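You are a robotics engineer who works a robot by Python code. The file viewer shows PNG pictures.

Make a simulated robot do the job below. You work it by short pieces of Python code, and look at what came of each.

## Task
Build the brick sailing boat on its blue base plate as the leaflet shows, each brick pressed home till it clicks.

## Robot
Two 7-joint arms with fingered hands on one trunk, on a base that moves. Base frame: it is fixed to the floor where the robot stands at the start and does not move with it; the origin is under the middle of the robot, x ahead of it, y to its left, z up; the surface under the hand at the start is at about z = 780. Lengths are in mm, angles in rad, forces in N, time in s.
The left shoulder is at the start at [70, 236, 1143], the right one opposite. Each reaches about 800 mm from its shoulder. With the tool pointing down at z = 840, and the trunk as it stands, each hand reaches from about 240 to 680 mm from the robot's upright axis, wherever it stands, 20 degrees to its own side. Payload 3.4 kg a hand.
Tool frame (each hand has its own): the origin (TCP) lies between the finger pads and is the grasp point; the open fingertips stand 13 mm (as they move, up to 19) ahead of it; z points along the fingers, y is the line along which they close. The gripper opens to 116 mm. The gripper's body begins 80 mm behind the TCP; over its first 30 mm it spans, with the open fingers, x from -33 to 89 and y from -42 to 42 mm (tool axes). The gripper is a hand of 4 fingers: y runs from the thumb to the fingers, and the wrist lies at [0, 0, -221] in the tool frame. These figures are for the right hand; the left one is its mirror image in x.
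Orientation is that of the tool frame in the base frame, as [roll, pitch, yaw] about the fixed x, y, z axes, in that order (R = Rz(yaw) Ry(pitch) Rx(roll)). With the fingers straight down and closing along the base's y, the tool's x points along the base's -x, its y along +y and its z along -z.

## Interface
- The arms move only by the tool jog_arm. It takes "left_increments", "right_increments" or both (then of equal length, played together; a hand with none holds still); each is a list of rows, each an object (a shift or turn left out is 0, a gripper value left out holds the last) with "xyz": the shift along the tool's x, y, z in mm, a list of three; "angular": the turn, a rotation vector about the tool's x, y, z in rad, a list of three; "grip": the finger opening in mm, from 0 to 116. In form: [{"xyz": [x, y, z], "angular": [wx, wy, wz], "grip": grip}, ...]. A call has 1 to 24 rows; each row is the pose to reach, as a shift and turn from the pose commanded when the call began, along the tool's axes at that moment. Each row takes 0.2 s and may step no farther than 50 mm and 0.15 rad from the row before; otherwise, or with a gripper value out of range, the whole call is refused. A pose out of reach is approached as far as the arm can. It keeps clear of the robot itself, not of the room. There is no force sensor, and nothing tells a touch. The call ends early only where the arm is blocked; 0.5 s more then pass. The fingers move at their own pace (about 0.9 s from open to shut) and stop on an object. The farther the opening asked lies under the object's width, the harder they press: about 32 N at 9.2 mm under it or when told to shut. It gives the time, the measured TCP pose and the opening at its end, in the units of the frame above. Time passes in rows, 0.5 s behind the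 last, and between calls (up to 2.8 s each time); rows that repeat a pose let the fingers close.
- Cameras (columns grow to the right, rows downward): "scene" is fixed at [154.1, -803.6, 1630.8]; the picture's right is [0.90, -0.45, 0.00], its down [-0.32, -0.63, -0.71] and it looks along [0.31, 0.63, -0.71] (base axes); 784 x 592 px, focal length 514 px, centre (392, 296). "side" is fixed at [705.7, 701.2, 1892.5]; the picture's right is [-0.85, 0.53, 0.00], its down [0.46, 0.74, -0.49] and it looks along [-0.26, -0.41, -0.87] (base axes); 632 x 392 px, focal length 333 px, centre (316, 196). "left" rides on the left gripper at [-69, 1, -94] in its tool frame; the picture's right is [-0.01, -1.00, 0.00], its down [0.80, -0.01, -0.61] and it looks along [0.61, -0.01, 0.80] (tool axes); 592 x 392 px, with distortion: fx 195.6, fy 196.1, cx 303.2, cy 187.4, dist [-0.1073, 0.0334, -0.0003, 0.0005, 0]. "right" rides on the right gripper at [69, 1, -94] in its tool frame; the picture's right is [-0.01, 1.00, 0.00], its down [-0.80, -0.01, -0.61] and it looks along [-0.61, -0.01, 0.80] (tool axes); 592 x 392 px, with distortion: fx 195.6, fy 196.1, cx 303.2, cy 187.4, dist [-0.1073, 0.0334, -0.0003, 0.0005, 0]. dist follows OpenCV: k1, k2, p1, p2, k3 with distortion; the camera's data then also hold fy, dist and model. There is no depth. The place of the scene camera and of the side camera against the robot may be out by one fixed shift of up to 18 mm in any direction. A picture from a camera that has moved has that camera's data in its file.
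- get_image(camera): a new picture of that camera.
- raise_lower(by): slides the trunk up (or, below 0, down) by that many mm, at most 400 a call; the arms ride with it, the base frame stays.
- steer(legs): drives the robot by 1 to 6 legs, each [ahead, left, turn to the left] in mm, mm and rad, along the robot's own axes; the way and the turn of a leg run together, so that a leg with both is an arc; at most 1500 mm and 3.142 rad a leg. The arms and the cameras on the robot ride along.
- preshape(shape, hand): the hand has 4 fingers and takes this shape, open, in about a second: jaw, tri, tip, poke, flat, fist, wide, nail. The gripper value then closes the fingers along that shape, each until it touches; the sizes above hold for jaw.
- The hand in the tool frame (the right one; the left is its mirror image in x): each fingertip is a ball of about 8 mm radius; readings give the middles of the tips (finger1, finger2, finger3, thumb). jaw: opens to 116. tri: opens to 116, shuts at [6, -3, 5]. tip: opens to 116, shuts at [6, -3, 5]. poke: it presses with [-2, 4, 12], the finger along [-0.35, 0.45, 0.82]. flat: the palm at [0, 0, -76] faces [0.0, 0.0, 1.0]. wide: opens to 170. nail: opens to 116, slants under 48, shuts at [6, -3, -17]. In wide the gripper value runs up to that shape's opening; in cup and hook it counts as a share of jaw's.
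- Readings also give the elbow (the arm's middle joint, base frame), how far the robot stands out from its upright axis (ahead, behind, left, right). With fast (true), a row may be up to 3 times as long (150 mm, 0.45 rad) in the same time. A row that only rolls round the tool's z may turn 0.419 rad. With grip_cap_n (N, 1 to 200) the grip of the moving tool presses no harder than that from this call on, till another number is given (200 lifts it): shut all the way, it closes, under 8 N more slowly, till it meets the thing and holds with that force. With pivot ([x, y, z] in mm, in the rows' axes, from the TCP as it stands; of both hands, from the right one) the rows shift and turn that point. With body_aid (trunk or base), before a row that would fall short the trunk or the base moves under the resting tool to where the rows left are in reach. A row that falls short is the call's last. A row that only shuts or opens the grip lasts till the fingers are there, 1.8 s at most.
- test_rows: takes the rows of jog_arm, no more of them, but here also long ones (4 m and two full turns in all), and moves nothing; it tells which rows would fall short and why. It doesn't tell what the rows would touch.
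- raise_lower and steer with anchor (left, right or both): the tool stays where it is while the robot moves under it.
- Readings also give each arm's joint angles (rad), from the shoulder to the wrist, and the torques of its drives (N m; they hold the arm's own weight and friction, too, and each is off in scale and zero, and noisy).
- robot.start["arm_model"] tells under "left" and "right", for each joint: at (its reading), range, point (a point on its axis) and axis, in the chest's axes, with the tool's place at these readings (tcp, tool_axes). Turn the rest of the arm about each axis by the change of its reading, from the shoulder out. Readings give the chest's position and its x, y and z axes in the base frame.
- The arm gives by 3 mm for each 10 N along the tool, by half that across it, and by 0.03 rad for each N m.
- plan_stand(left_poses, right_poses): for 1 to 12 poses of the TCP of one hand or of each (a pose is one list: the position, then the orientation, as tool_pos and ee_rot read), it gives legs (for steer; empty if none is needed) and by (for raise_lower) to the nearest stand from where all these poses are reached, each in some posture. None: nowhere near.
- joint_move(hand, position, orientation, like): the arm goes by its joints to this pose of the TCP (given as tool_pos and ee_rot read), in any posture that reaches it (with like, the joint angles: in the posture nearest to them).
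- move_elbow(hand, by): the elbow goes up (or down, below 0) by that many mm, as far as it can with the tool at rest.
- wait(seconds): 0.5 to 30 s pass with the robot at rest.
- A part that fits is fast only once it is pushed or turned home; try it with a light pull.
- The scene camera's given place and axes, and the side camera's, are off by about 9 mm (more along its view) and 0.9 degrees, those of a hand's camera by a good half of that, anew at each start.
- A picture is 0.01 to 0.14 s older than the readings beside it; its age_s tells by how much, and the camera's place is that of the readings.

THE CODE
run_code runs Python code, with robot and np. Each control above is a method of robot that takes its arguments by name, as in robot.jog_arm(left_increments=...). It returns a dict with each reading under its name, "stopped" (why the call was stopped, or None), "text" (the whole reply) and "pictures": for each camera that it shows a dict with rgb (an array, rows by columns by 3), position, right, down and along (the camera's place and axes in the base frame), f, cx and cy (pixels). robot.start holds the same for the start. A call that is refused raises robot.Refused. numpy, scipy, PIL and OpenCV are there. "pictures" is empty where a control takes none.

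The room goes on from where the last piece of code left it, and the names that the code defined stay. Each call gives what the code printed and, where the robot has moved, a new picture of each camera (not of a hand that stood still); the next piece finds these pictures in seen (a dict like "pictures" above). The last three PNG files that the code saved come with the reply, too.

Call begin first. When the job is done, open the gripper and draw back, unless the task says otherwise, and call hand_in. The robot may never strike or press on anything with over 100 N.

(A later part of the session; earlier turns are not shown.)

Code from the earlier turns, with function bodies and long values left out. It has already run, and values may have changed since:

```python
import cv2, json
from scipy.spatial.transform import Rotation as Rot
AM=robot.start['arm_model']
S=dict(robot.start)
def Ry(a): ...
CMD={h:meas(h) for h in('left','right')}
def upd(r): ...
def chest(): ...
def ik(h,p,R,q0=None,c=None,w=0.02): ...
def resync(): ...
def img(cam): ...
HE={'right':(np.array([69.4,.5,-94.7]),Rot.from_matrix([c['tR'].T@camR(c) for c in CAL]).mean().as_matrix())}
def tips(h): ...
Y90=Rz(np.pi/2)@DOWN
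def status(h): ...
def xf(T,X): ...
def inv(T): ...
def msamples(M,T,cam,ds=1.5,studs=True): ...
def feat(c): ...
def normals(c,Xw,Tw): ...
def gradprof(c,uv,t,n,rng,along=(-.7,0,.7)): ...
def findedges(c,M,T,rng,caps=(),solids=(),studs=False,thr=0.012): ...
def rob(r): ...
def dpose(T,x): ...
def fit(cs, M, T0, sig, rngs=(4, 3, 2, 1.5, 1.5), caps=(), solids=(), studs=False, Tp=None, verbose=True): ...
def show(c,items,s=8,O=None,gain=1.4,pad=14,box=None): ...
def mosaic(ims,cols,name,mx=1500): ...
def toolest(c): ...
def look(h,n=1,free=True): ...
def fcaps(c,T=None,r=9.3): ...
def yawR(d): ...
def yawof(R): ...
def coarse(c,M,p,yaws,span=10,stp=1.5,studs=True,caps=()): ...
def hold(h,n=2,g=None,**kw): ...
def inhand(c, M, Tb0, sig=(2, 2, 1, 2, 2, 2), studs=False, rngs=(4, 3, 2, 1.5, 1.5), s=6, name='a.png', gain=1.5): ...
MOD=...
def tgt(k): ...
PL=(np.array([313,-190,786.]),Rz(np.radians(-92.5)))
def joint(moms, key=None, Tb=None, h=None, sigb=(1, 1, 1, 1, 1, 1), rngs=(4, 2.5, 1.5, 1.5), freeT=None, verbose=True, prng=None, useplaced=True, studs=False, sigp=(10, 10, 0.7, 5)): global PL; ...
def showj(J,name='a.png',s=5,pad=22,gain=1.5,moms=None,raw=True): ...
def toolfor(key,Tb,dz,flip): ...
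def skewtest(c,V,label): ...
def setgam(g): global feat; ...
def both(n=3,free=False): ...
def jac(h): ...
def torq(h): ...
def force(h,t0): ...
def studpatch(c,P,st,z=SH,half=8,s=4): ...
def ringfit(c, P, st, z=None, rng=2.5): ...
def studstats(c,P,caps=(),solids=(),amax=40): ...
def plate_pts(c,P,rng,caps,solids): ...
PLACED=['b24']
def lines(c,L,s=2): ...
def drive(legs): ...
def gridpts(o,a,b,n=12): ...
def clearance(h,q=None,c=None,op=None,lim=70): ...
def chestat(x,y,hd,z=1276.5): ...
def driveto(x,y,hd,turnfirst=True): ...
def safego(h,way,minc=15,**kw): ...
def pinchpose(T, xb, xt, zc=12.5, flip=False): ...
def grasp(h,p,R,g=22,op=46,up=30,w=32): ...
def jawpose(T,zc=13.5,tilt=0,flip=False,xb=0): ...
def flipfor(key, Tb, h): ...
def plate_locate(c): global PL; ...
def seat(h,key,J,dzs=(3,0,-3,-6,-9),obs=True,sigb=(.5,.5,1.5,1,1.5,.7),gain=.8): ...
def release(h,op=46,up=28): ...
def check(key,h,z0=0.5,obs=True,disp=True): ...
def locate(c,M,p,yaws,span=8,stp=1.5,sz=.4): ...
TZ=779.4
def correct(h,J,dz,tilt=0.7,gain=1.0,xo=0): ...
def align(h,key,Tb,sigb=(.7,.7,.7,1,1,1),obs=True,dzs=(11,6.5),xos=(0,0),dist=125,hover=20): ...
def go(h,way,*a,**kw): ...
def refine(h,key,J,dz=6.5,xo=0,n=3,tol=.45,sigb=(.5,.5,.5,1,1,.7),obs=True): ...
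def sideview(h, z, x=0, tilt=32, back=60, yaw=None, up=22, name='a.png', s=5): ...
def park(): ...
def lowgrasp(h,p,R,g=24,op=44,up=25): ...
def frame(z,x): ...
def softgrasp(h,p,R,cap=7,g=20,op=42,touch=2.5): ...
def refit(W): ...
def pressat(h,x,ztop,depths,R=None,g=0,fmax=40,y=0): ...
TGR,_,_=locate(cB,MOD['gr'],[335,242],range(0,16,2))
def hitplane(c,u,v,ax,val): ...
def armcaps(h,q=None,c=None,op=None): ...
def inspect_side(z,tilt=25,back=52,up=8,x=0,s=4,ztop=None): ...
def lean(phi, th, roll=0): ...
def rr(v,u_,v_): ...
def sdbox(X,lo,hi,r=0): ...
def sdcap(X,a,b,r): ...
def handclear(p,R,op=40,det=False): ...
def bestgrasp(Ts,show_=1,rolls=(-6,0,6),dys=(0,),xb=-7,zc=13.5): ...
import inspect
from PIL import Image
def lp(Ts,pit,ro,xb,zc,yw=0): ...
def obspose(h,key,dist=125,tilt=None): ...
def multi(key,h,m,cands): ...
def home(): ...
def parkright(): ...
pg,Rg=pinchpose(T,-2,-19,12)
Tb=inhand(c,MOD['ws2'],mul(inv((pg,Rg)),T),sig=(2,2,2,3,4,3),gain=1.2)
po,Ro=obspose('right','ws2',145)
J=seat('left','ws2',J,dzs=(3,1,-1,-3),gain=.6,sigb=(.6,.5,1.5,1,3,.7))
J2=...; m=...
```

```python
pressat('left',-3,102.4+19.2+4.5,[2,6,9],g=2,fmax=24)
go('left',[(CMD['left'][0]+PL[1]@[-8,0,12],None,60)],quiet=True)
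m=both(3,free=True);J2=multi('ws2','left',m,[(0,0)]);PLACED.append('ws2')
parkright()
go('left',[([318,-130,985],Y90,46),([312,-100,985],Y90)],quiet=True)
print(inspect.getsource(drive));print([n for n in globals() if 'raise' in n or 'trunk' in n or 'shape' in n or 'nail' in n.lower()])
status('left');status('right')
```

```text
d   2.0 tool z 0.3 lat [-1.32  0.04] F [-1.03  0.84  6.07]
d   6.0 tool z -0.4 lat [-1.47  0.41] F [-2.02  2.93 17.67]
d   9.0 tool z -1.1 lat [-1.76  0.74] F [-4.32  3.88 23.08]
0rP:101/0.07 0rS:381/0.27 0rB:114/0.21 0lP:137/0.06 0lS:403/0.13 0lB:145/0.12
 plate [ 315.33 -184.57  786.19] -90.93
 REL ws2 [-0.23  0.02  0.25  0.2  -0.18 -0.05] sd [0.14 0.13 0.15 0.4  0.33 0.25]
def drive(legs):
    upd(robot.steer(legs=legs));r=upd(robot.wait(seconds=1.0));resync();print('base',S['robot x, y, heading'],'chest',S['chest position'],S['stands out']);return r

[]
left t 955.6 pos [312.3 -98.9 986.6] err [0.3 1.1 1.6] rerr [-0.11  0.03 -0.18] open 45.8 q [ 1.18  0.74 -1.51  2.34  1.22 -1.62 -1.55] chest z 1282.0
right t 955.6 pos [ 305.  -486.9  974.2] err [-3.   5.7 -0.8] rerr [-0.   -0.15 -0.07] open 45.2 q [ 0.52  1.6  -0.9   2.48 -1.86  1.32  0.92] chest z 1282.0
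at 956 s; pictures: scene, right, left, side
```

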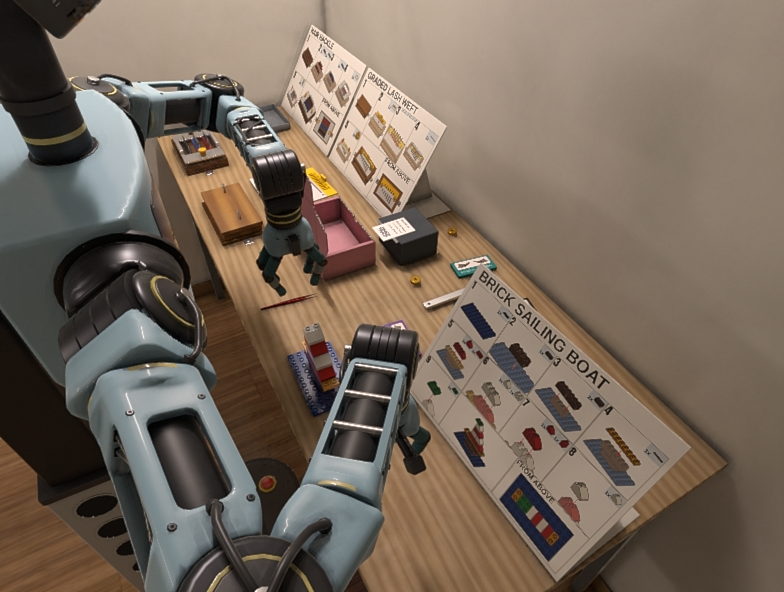

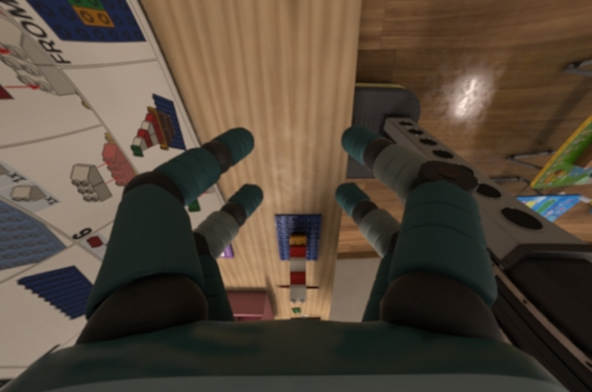

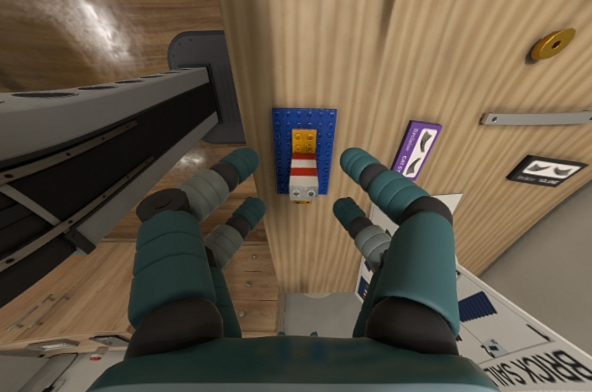

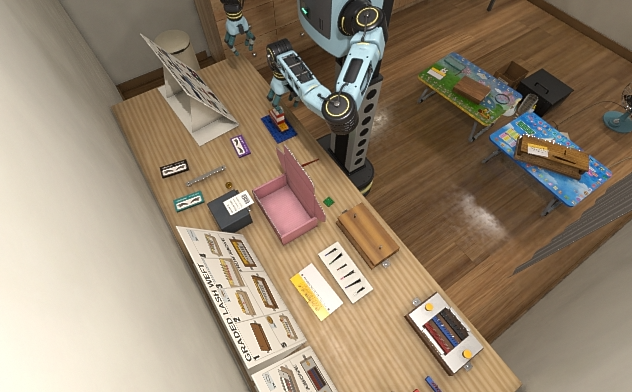

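```python
upd(robot.raise_lower(by=35));upd(robot.wait(seconds=.8));resync()
driveto(12,225,0)
upd(robot.preshape(shape='nail',hand='left'))
ims=[]
for g in (46,40,32,22):
    go('left',[(None,None,g)]*3,quiet=True);print(g,S['left_opening'],tips('left').tolist())
    ims.append(cv2.resize(img('left')['rgb'][110:280,170:430],None,fx=2.8,fy=2.8,interpolation=cv2.INTER_CUBIC))
go('left',[(None,None,44)]*2,quiet=True)
mosaic(ims,2,'a.png'); status('left'); status('right')
```

```text
base [16.5, 222.6, -0.004] chest [18.3, 222.3, 1317.1] [363.0, 263.0, 459.0, 576.0]
46 47.0 [[-18.3, 28.0, -14.2], [19.0, 28.2, -14.3], [18.3, -28.7, -14.3], [-18.9, -27.6, -14.7]]
40 39.0 [[-18.7, 26.1, -16.1], [19.3, 25.4, -15.7], [18.8, -26.6, -16.1], [-19.1, -25.9, -15.8]]
32 31.8 [[-19.2, 22.7, -17.7], [19.4, 22.6, -17.5], [18.9, -24.4, -18.4], [-19.3, -23.8, -18.4]]
22 21.1 [[-19.1, 18.5, -16.9], [18.8, 16.7, -18.5], [18.8, -19.2, -17.0], [-18.8, -18.7, -17.5]]
left t 968.5 pos [ 317.   314.6 1020.8] err [ 0.  -0.1  0. ] rerr [0. 0. 0.] open 44.8 q [ 1.19  0.73 -1.52  2.34  1.23 -1.62 -1.55] chest z 1317.1
right t 968.5 pos [ 307.6  -73.5 1007.7] err [ 0.  -0.1  0. ] rerr [0. 0. 0.] open 45.2 q [ 0.52  1.61 -0.9   2.48 -1.86  1.31  0.92] chest z 1317.1
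at 969 s; pictures: scene, right, left, side, a.png
```

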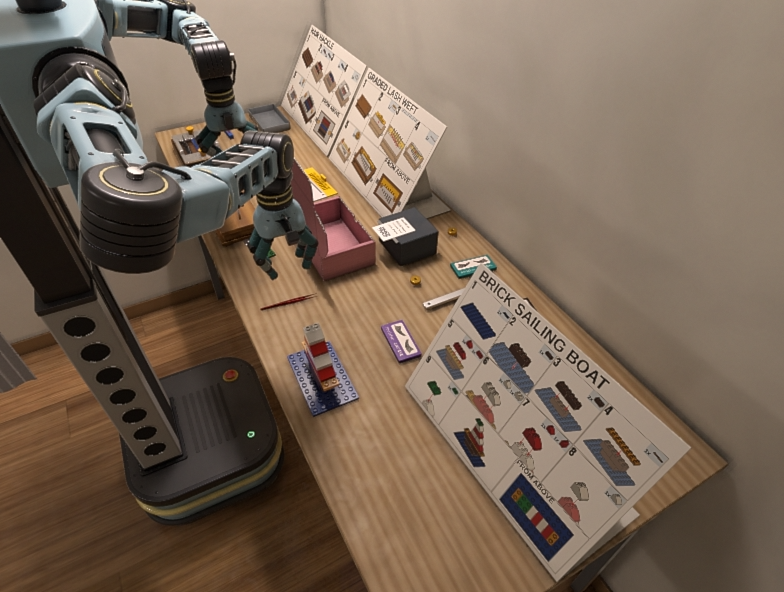

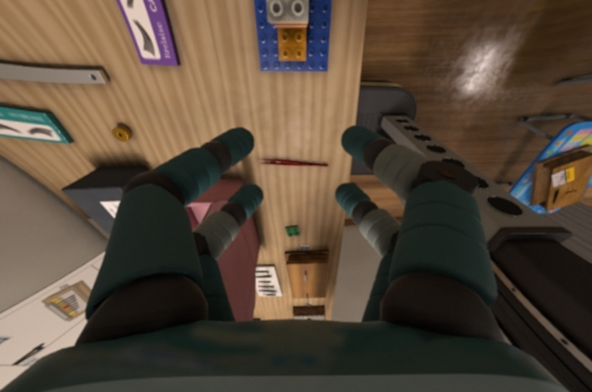

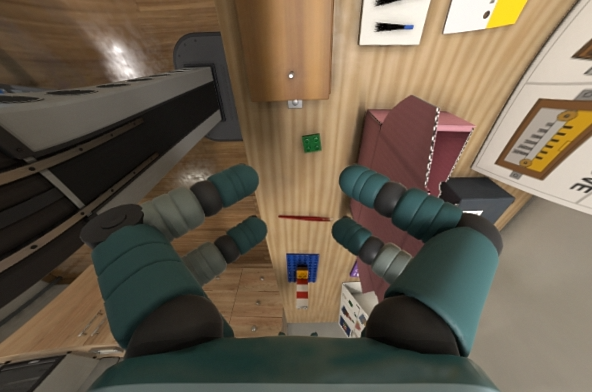

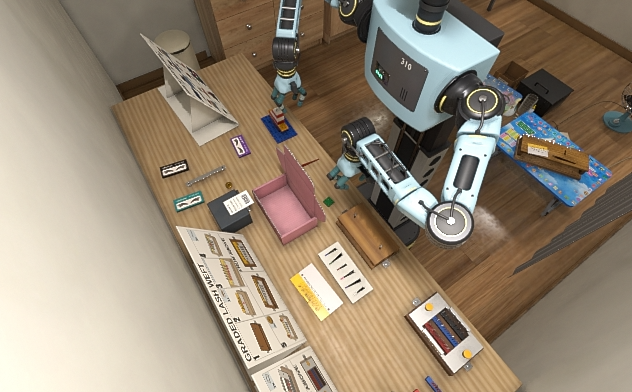

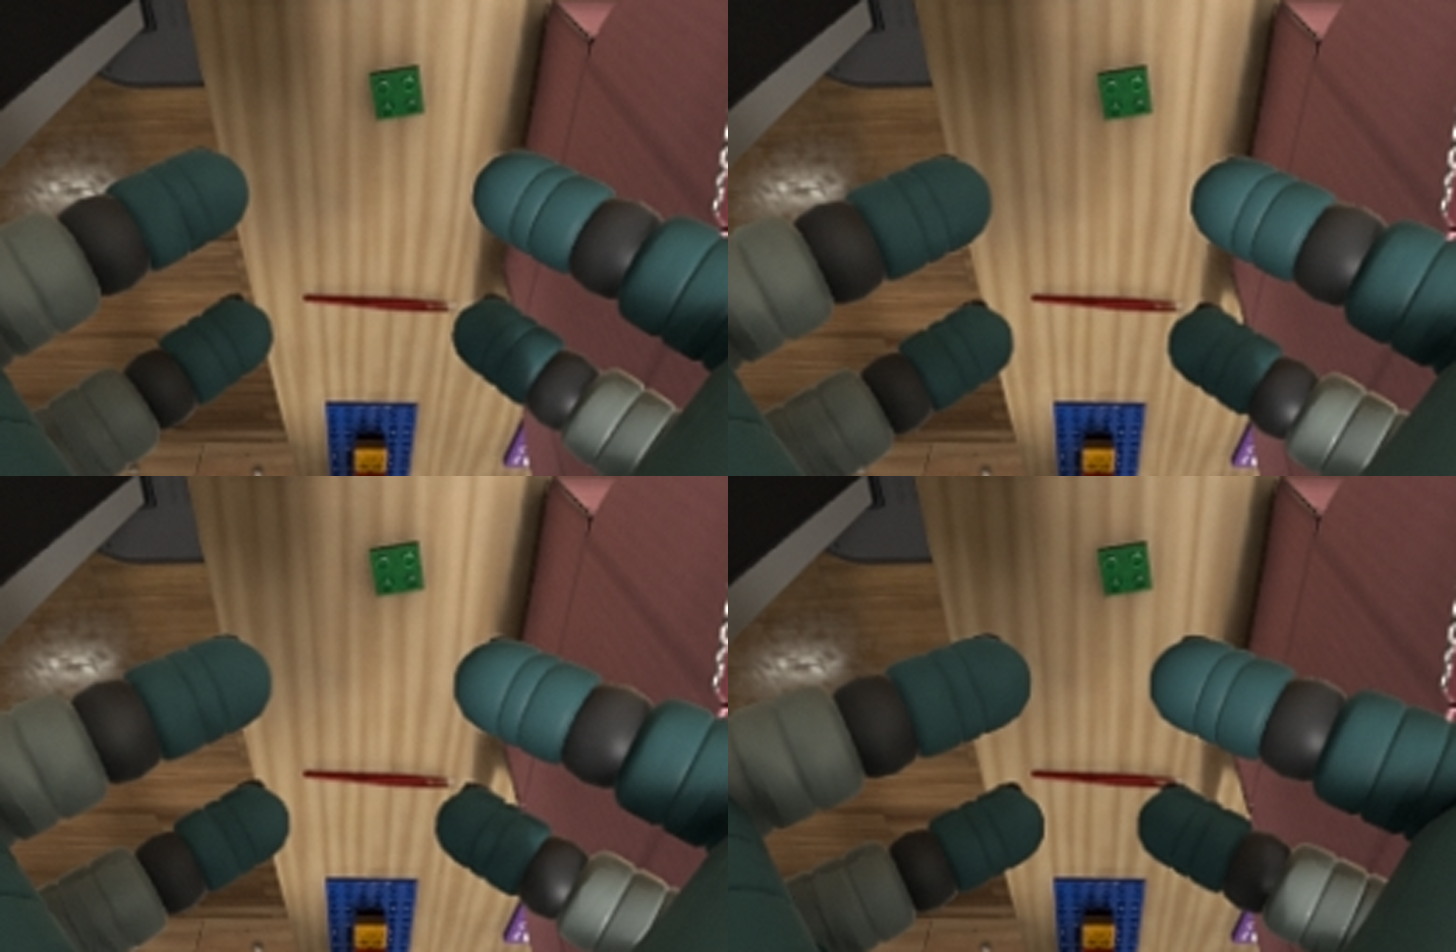

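```python
Rn=yawR(100)@Ry(np.radians(4))
ok=safego('left',[([325,260,930],Rn),([340,205,830],Rn)],minc=10)
c=look('left',3);T,O,q=locate(c,MOD['gr'],TGR[0],[100-180],6,1.5);print(T[0],yawof(T[1]),q);TGR2=T
Ro=yawR(100)@Ry(np.radians(-35))
ok=safego('right',[([330,-40,930],Ro,90),([345,40,840],Ro,90)],minc=8)
go('left',[([346,165,800],Rn,33)],quiet=True);hold('left',2,33);c=look('left',2)
def tipz(c): return xf(c['T'],np.array(c['tips']))[:,2]-TZ
print(S['left_opening'],tipz(c),np.array(tips('left')).tolist())
m=both();Image.fromarray(cv2.resize(m['right']['rgb'][110:290,180:420],None,fx=6,fy=6,interpolation=cv2.INTER_CUBIC)[::-1,::-1]).save('b.png')
```

```text
left t 971.4 pos [339.  205.9 828.6] err [-1.   0.9 -1.4] rerr [ 0.26  0.14 -0.16] open 44.9 q [ 0.88  0.29 -1.71  1.65  0.86 -1.26 -1.46] chest z 1317.5
  clear {('lid', 'fore'): 37, ('lid', 'wrist'): 40, ('lid', 'cam'): 68, ('lid', 'fing'): 24, ('lid', 'box'): 60} elbow [292.3, 510.6, 1141.9]
 fit p [334.02 238.24 778.59] rpy [  0.     0.01 -80.54] n 113 inl 113 med 0.1 sd [0.07 0.09 0.28 0.1  0.1  0.26]
[334.02 238.24 778.59] -80.54050457567308 1.0
right t 974.8 pos [346.2  39.5 838.7] err [ 1.2 -0.5 -1.3] rerr [0.24 0.01 0.11] open 90.8 q [ 0.39  1.06 -1.12  1.75 -1.53  0.86  0.14] chest z 1317.5
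  clear {('lid', 'wrist'): 42, ('lid', 'fing'): 13, ('lid', 'box'): 58} elbow [154.8, -238.6, 1178.6]
32.8 [39.32 41.86 41.85 39.71] [[-18.9, 23.8, -17.2], [19.0, 23.7, -17.1], [18.8, -23.9, -16.9], [-19.0, -23.7, -17.4]]
at 976 s; pictures: scene, right, left, side, b.png
```

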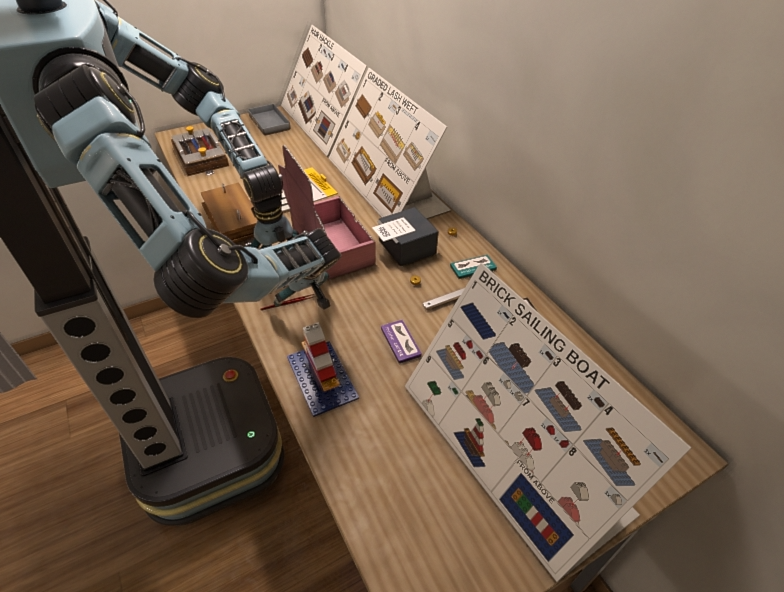

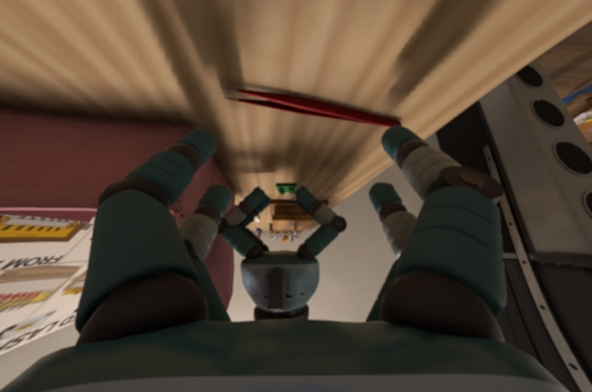

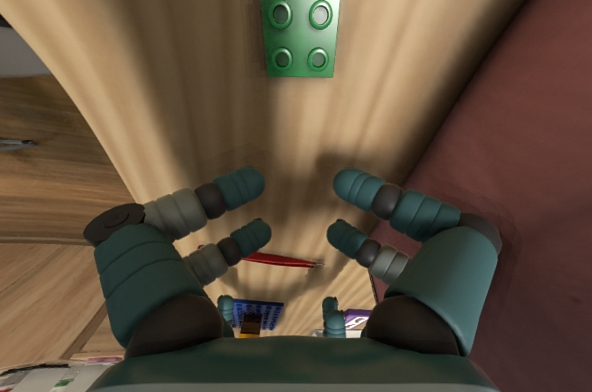

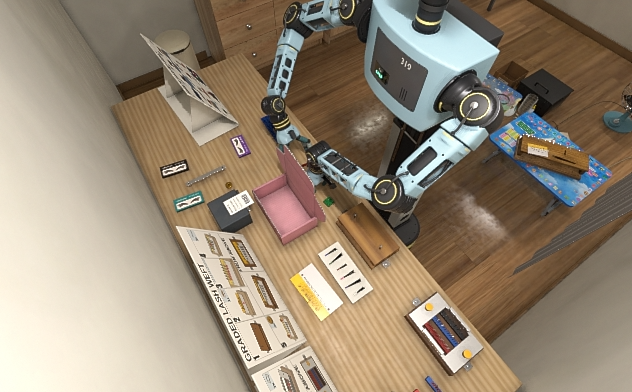

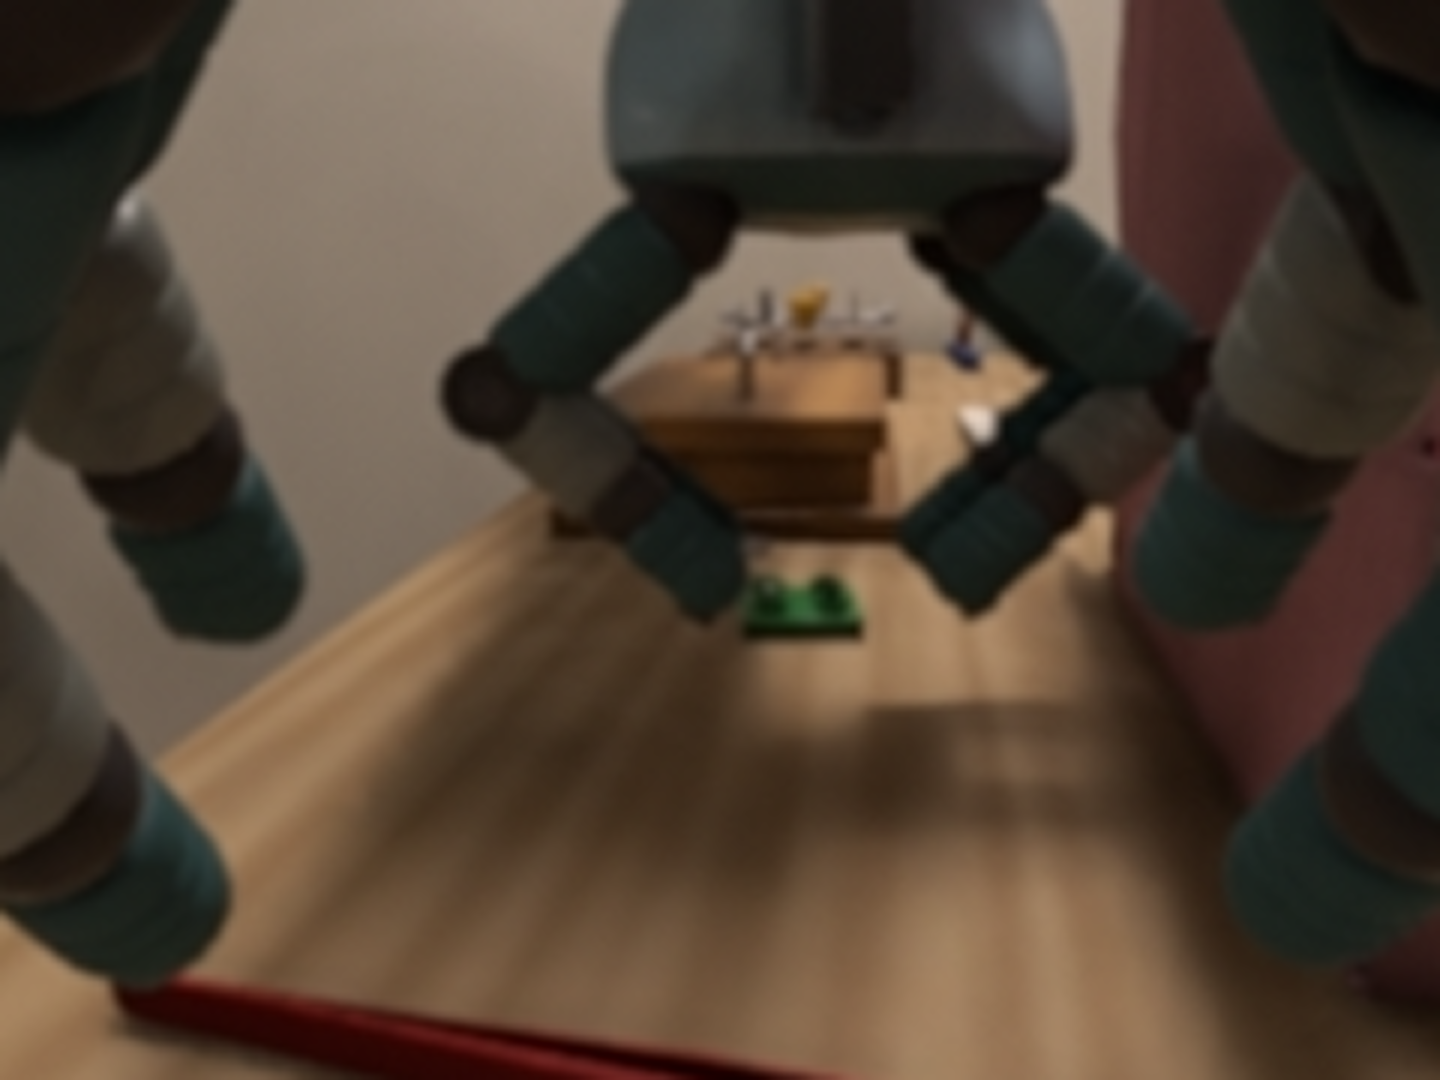

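```python
go('left',[([331,165,795],Rn,33)],quiet=True);look('left');go('left',[([331,165,777],Rn)],quiet=True,step=5);c=look('left',2);t0=torq('left')
print(tipz(c))
for z in (774,772,771,770,769,768,767,766,765):
    r=go('left',[([331,165,z],Rn)],quiet=True,step=1.5);c=look('left',1,False);F=force('left',t0)
    print(z,'tool z %.1f'%c['T'][0][2],'ball z',tipz(c),'F',F,'y',np.array(c['tips'])[:,1],'open',S['left_opening'])
    if F[2]>8 or r['stopped']: break
m=both();Image.fromarray(cv2.resize(m['right']['rgb'][120:240,210:370],None,fx=9,fy=9,interpolation=cv2.INTER_CUBIC)[::-1,::-1]).save('b.png')
Image.fromarray(cv2.resize(m['left']['rgb'][130:290,190:410],None,fx=6.5,fy=6.5,interpolation=cv2.INTER_CUBIC)[::-1,::-1]).save('a.png')
go('left',[([331,165,785],Rn)],quiet=True,step=4)
```

```text
[11.75 14.48 14.07 11.75]
774 tool z 775.2 ball z [11.63 14.14 13.98 11.88] F [ 1.35 -2.46 -3.13] y [ 23.8  23.7 -23.9 -23.7] open 32.8
772 tool z 773.6 ball z [10.01 12.48 12.33  9.94] F [0.29 0.06 3.58] y [ 23.8  23.7 -23.9 -24.4] open 32.4
771 tool z 773.4 ball z [10.03 12.33 12.19  9.87] F [ 0.19 -0.56  2.86] y [ 24.7  23.7 -23.9 -24.4] open 32.4
770 tool z 773.3 ball z [ 9.92 12.21 12.08 10.56] F [-0.02  0.07  5.53] y [ 24.7  23.7 -23.9 -23.4] open 32.4
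769 tool z 773.0 ball z [ 9.55 11.81 11.7  10.21] F [1.61 0.49 7.47] y [ 24.7  23.7 -23.9 -23.4] open 32.4
768 tool z 772.7 ball z [ 9.33 11.42 11.39 10.06] F [0.83 0.54 9.37] y [ 24.7  23.7 -23.9 -23.4] open 32.4
at 983 s; pictures: scene, left, side, b.png, a.png
```

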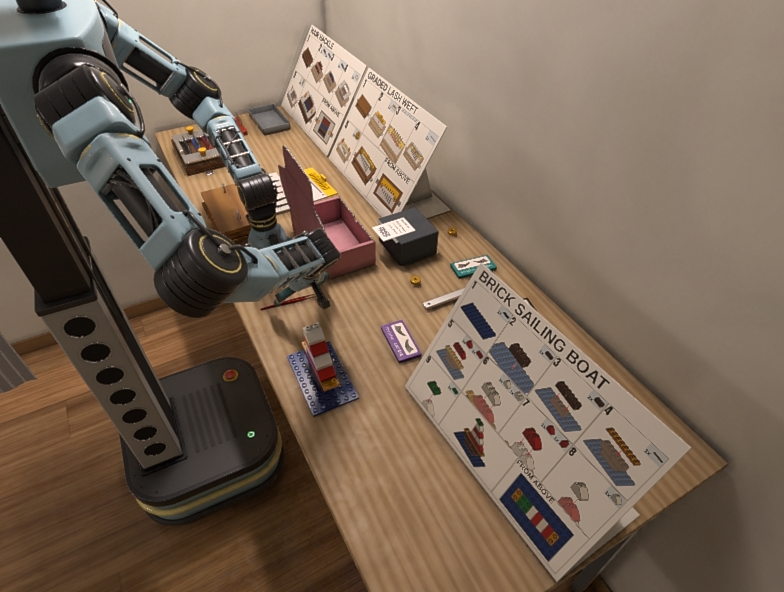

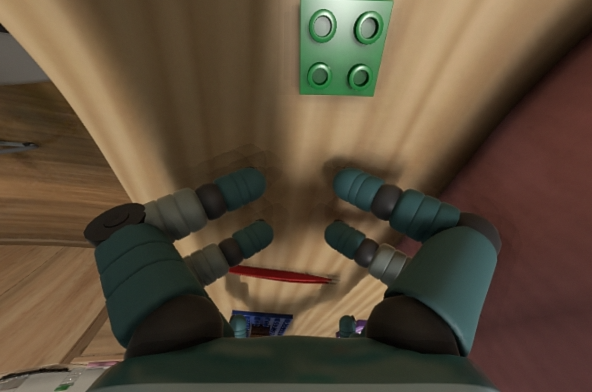

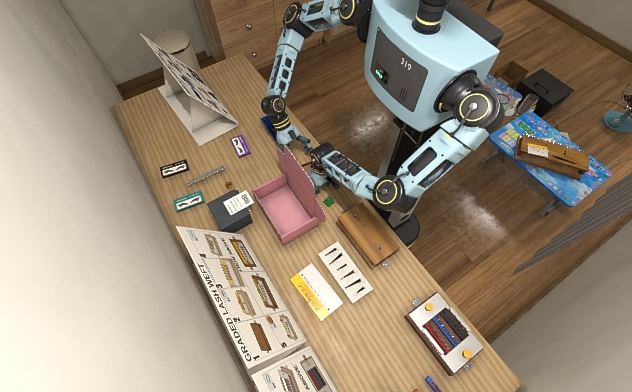

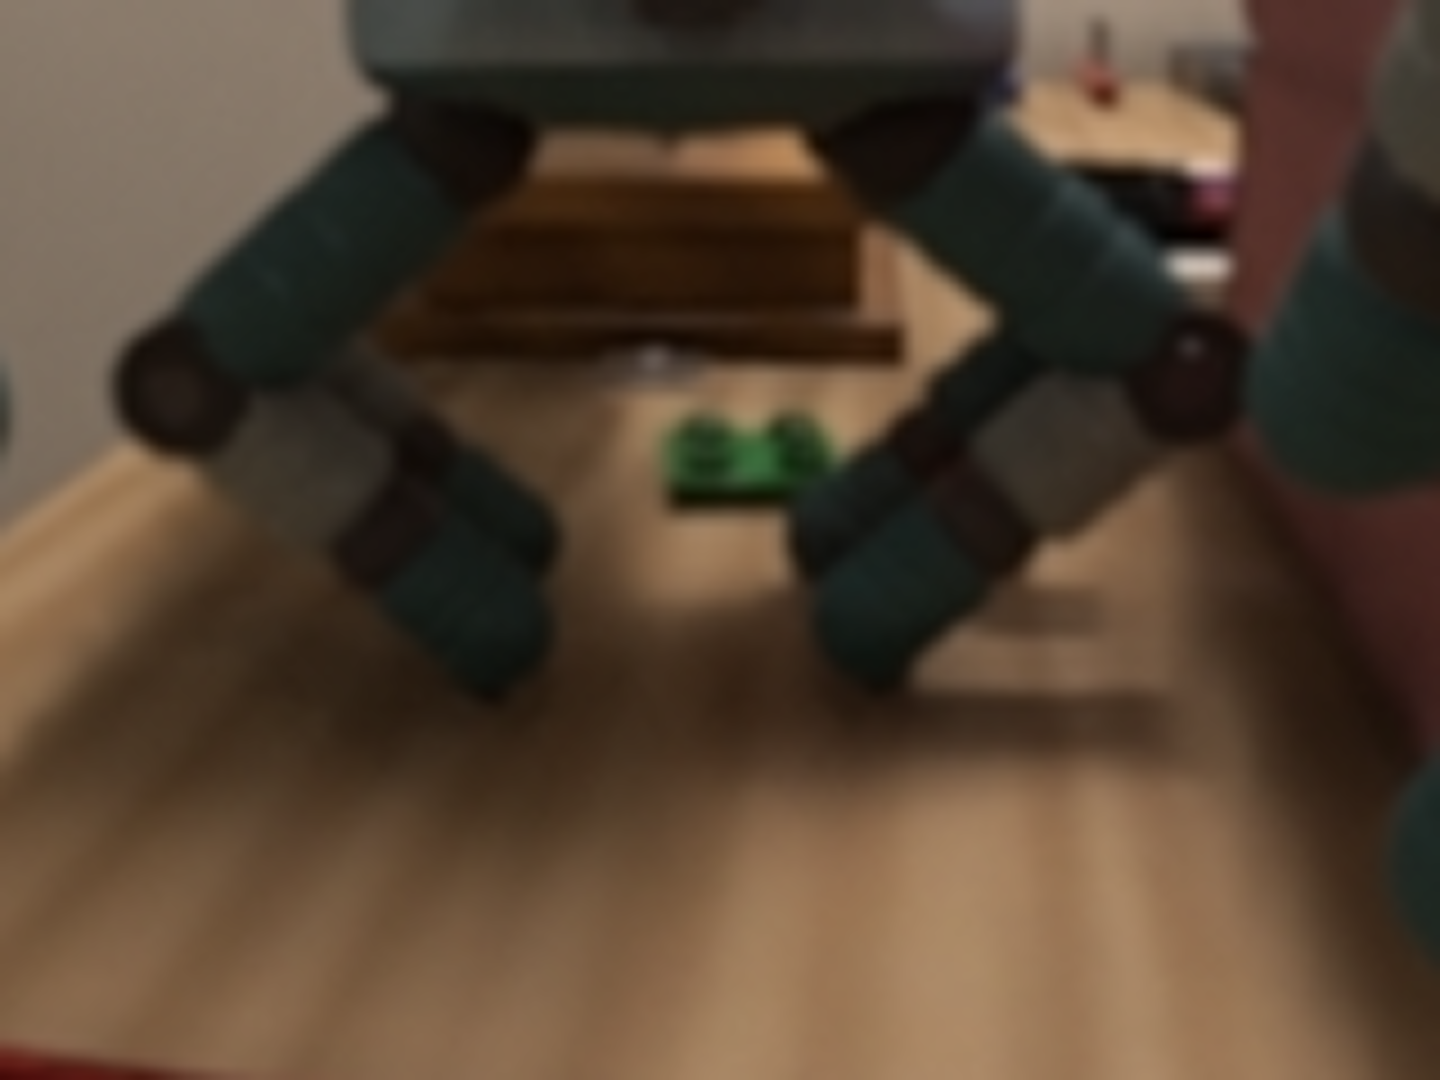

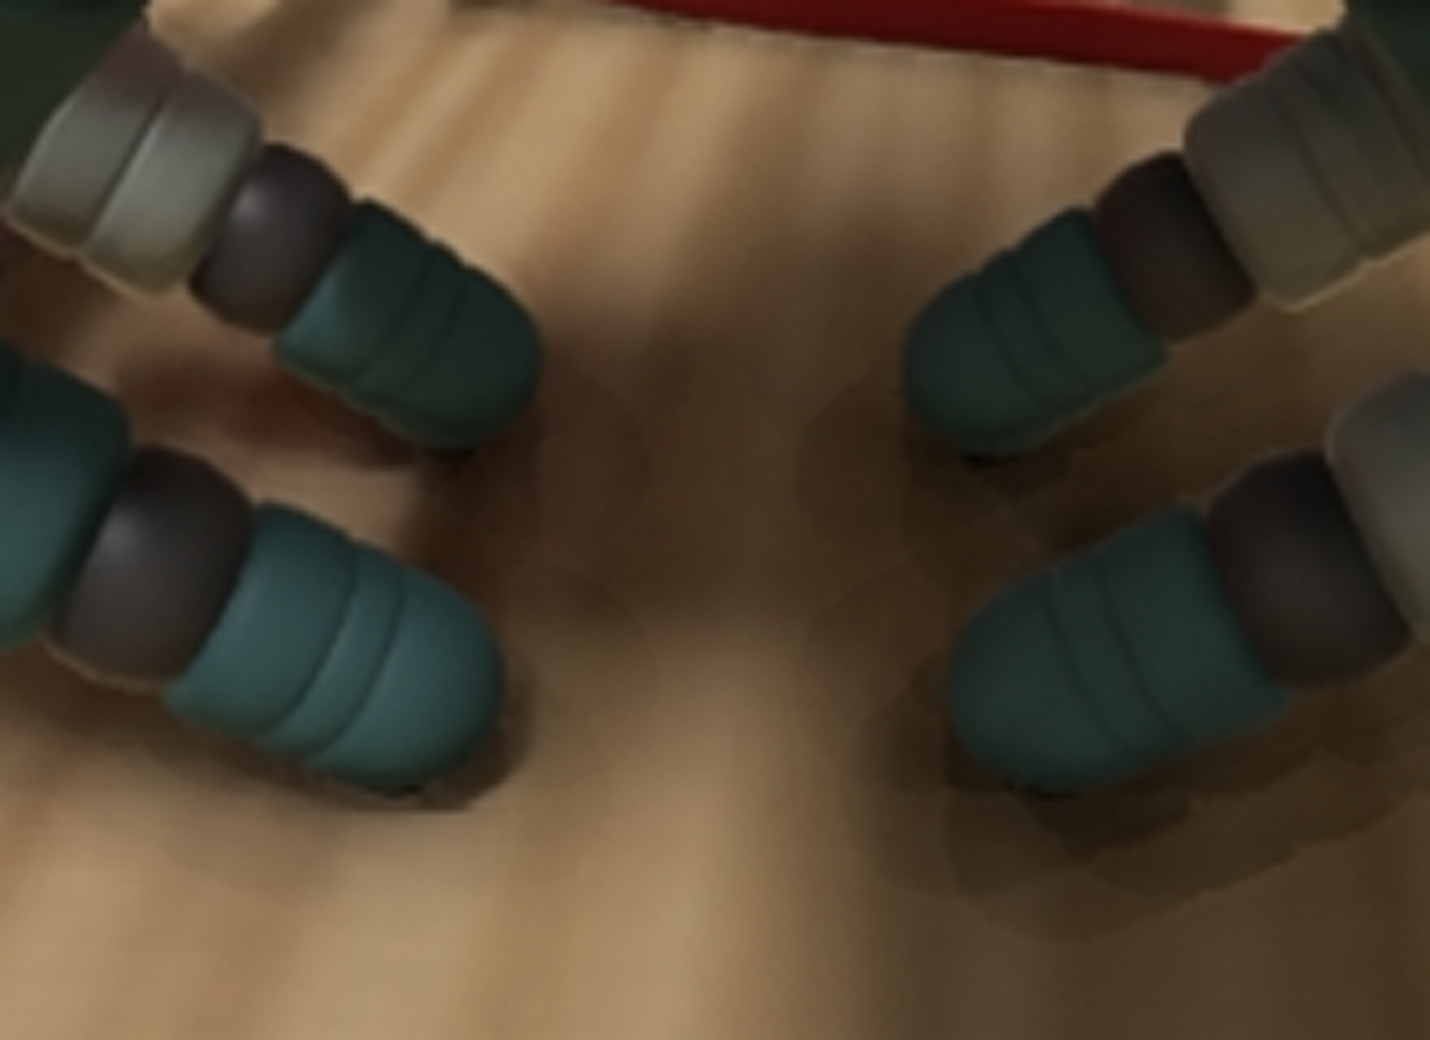

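```python
rng_=np.random.default_rng(0)
cp,cR=chest()
def grpose(h,Tg,th=62,zc=8,az=9.5):
    # hand points along azimuth az, wrist low toward az+180, camera on top, lower pair pinches the plate's middle
    if h=='left': R=lean(az,-th);xt=19
    else: R=yawR(az+180)@Ry(np.radians(th));xt=-19
    return Tg[0]+[0,0,zc]-R@[xt,0,4.5],R
for h in ('left','right'):
    p,R=grpose(h,(np.array([334,238,779.3]),None));print(h,p,'z',R[:,2],'cam',xf((p,R),HE[h][0]))
    s=1 if h=='left' else -1
    for bx in (-100,-180,-260):
      for dy in (0,120,240):
        for cz in (1200,1310):
            c_=(np.array([bx,238-s*dy,cz]),np.eye(3));best=None
            for k in range(8):
                rg=np.array(AM[h]['range']);q0=S[h+'_joint angles'] if k==0 else rng_.uniform(rg[:,0],rg[:,1])*.7
                q,e,m=ik(h,p,R,q0=q0,c=c_,w=.01)
                if e<.05 and (best is None or m>best[1]): best=(q,m)
            print(bx,dy,cz,None if best is None else (best[0],round(best[1],2)))
```

```text
left [338.88 238.82 806.19] z [ 0.87  0.15 -0.47] cam [292.8  229.15 914.2 ]
-100 0 1200 (array([-0.06,  0.02, -0.95,  1.66,  2.08,  1.19, -0.27]), np.float64(0.42))
-100 0 1310 (array([ 0.05, -0.04, -1.01,  1.17,  1.98,  1.07,  0.14]), np.float64(0.37))
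-100 120 1200 (array([-0.27,  0.27, -0.69,  1.96,  2.21,  0.99, -0.37]), np.float64(0.56))
-100 120 1310 (array([-0.17,  0.22, -0.74,  1.5 ,  1.97,  0.84,  0.04]), np.float64(0.62))
-100 240 1200 (array([-0.56,  0.07, -0.12,  2.08, -0.56, -0.53,  2.21]), np.float64(0.43))
-100 240 1310 (array([-0.3 ,  0.45, -0.53,  1.62,  2.06,  0.64,  0.08]), np.float64(0.8))
-180 0 1200 (array([ 1.08,  0.09, -2.  ,  1.45,  0.03, -1.5 , -2.64]), np.float64(0.36))
-180 0 1310 (array([ 0.67, -0.05, -1.77,  0.89, -0.38, -1.2 , -2.65]), np.float64(0.35))
-180 120 1200 (array([-0.05,  0.17, -0.61,  1.75,  2.35,  0.92, -0.47]), np.float64(0.52))
-180 120 1310 (array([ 0.04,  0.12, -0.69,  1.27,  2.06,  0.75, -0.02]), np.float64(0.53))
-180 240 1200 (array([-0.26,  0.09, -0.14,  1.87, -0.47, -0.61,  2.17]), np.float64(0.49))
-180 240 1310 (array([-0.08,  0.33, -0.47,  1.41,  2.18,  0.54, -0.09]), np.float64(0.68))
-260 0 1200 (array([ 1.1 ,  0.01, -1.95,  1.12,  0.08, -1.24, -2.72]), np.float64(0.28))
-260 0 1310 None
-260 120 1200 (array([ 0.19,  0.08, -0.56,  1.46,  2.43,  0.84, -0.5 ]), np.float64(0.43))
-260 120 1310 (array([ 0.82,  0.19, -1.82,  0.9 , -0.31, -0.95, -2.58]), np.float64(0.42))
-260 240 1200 (array([ 0.03,  0.08, -0.15,  1.58, -0.42, -0.61,  2.16]), np.float64(0.48))
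-260 240 1310 (array([ 0.19,  0.21, -0.45,  1.08,  2.19,  0.43, -0.13]), np.float64(0.61))
right [338.88 238.82 806.19] z [ 0.87  0.15 -0.47] cam [287.55 228.49 902.8 ]
-100 0 1200 (array([-0.27,  0.04, -0.71,  1.83, -0.88, -0.73,  2.44]), np.float64(0.44))
-100 0 1310 (array([-0.03,  0.14, -0.93,  1.37,  2.  ,  0.71, -0.06]), np.float64(0.54))
-100 120 1200 (array([-0.06,  0.69, -0.9 ,  2.04,  2.48,  0.86, -0.28]), np.float64(0.38))
-100 120 1310 (array([ 0.63,  0.62, -1.85,  1.59, -0.74, -1.06, -2.63]), np.float64(0.37))
-100 240 1200 (array([-0.58,  0.3 , -0.03,  2.08,  0.22, -0.4 ,  1.59]), np.float64(0.43))
-100 240 1310 (array([-0.13,  0.79, -0.81,  1.62,  1.99,  0.49,  0.37]), np.float64(0.87))
-180 0 1200 (array([-0.01,  0.  , -0.67,  1.62, -0.71, -0.72,  2.39]), np.float64(0.4))
-180 0 1310 (array([ 0.18,  0.05, -0.9 ,  1.13,  2.1 ,  0.61, -0.06]), np.float64(0.45))
-180 120 1200 (array([-0.19,  0.14, -0.37,  1.83, -0.31, -0.57,  2.  ]), np.float64(0.55))
-180 120 1310 (array([ 0.09,  0.37, -0.8 ,  1.37,  2.23,  0.48, -0.09]), np.float64(0.63))
-180 240 1200 (array([-0.27,  0.31, -0.1 ,  1.87,  0.24, -0.48,  1.61]), np.float64(0.64))
-180 240 1310 (array([ 0.15,  0.71, -0.92,  1.41,  2.14,  0.4 ,  0.31]), np.float64(0.72))
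-260 0 1200 (array([ 0.26, -0.04, -0.64,  1.32, -0.59, -0.65,  2.41]), np.float64(0.36))
-260 0 1310 (array([ 0.47, -0.09, -0.91,  0.68,  2.05,  0.47,  0.13]), np.float64(0.31))
-260 120 1200 (array([ 0.1 ,  0.12, -0.39,  1.54, -0.21, -0.55,  1.99]), np.float64(0.52))
-260 120 1310 (array([ 0.34,  0.25, -0.84,  1.03,  2.26,  0.37, -0.04]), np.float64(0.6))
-260 240 1200 (array([ 0.04,  0.31, -0.18,  1.58,  0.29, -0.48,  1.59]), np.float64(0.71))
-260 240 1310 (array([ 0.41,  0.56, -1.01,  1.08,  2.12,  0.27,  0.4 ]), np.float64(0.74))
at 983 s; pictures: none, as the robot has not moved
```

```python
go('left',[([325,190,860],Rn),([318,270,985],yawR(100))],quiet=True)
upd(robot.preshape(shape='jaw',hand='left'));go('left',[(None,None,46)]*2,quiet=True)
ok=safego('right',[([325,10,900],Ro,60),([318,-60,1005],Y90,46)],minc=10)
if ok:
    driveto(-150,222,0);driveto(-150,60,0)
    pg,Rg=grpose('left',(np.array([334,238,779.3]),None))
    pp=np.array([200,215,930.]);q,e,m=ik('left',pp,Rg,q0=np.array([-.3,.4,-.6,1.9,2.1,.7,-.2]),w=.01);print(q,e,m)
    rpy=Rot.from_matrix(Rg).as_euler('xyz')
    r=upd(robot.joint_move(hand='left',position=pp.tolist(),orientation=rpy.tolist(),like=q.tolist()));print(r['stopped']);upd(robot.wait(seconds=.6));resync()
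    go('left',[(pp,Rg,46)]);print(S['left_elbow'],clearance('left'),clearance('right'))
```

```text
right t 990.7 pos [ 318.1  -62.4 1006.5] err [ 0.1 -2.4  1.5] rerr [ 0.11 -0.15 -0.13] open 46.0 q [ 0.57  1.51 -0.93  2.45 -1.89  1.38  0.94] chest z 1316.1
  clear {} elbow [119.0, -283.2, 1296.0]
base [-146.8, 221.6, -0.008] chest [-141.4, 222.0, 1315.8] [372.0, 263.0, 408.0, 575.0]
base [-149.1, 61.7, -0.006] chest [-145.2, 59.7, 1317.8] [372.0, 263.0, 408.0, 575.0]
[-0.44  0.6  -0.84  2.19  2.09  1.15 -0.1 ] 0.00011452518784069862 0.32361300065940757
None
left t 1001.2 pos [201.  216.4 929.7] err [ 1.   1.4 -0.3] rerr [-0.25  0.08 -0.1 ] open 46.1 q [-0.45  0.59 -0.82  2.19  2.09  1.14 -0.11] chest z 1317.7
[-161.5, 433.3, 1090.6] {} {}
at 1001 s; pictures: scene, right, left, side
```

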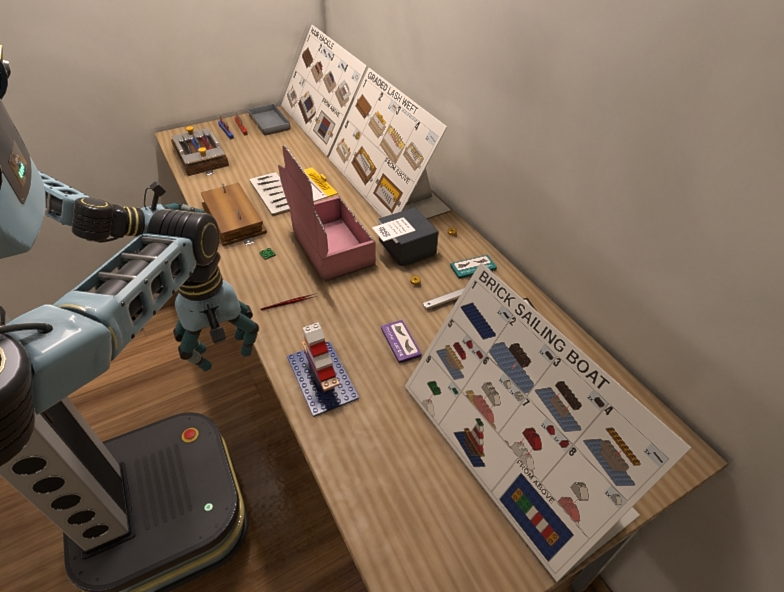

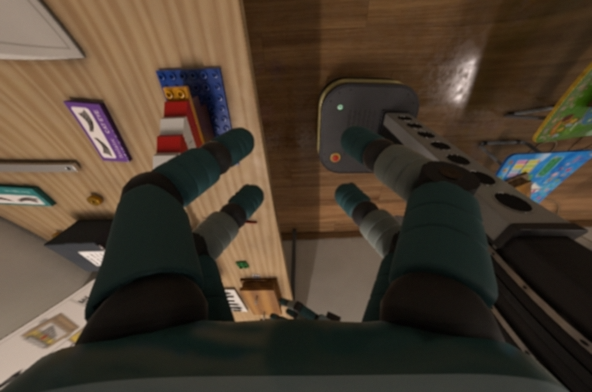

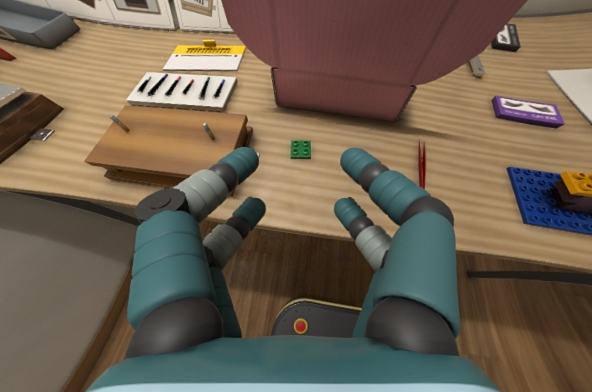

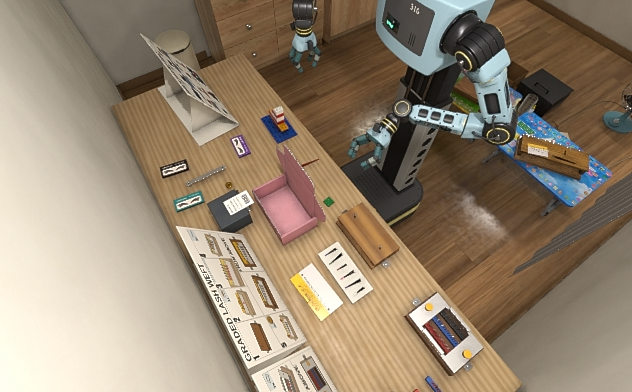

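```python
Ro=yawR(95)@Ry(np.radians(-35))
ok=safego('right',[([220,-100,1000],Y90,60),([300,-10,930],Ro,80),([315,65,840],Ro,90)],minc=10)
ok=ok and safego('left',[(pg+[-40,-7,75],Rg,46),(pg+[0,0,32],Rg,46)],minc=10)
m=both(3,free=True);c=m['left']
T,O,q=locate(c,MOD['gr'],TGR2[0],[9.5],7,1.5);print(T[0],yawof(T[1]),q)
print('tips in brick frame',xf(inv(T),xf(c['T'],np.array(c['tips']))))
mosaic(show(c,[(MOD['gr'],T)],8,O,1.4),2,'a.png')
Image.fromarray(cv2.resize(m['right']['rgb'][110:290,180:420],None,fx=6,fy=6,interpolation=cv2.INTER_CUBIC)[::-1,::-1]).save('b.png')
```

```text
right t 1007.0 pos [319.7  66.9 840.2] err [4.7 1.9 0.2] rerr [ 0.06  0.03 -0.29] open 87.1 q [ 0.64  0.28 -1.02  1.14 -1.87  1.05  0.39] chest z 1318.0
  clear {('lid', 'wrist'): 58, ('lid', 'fing'): 38} elbow [91.1, -228.3, 1110.7]
left t 1010.1 pos [338.5 241.2 836.9] err [-0.38  2.38 -1.29] rerr [-0.33  0.07  0.03] open 46.1 q [-0.08  0.41 -0.72  1.6   2.22  0.82 -0.03] chest z 1318.0
  clear {('lid', 'fing'): 60} elbow [-73.6, 387.2, 1057.5]
 fit p [334.92 237.71 779.55] rpy [ 0.    0.01 10.19] n 109 inl 77 med 0.21 sd [0.11 0.09 0.33 0.1  0.1  0.42]
[334.92 237.71 779.55] 10.187362403457533 0.7064220183486238
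tips in brick frame [[ 16.4   31.87  71.89]
 [ -1.56  31.49  39.08]
 [ -1.11 -29.62  38.63]
 [ 16.59 -29.43  72.03]]
at 1010 s; pictures: scene, right, left, side, a.png, b.png
```

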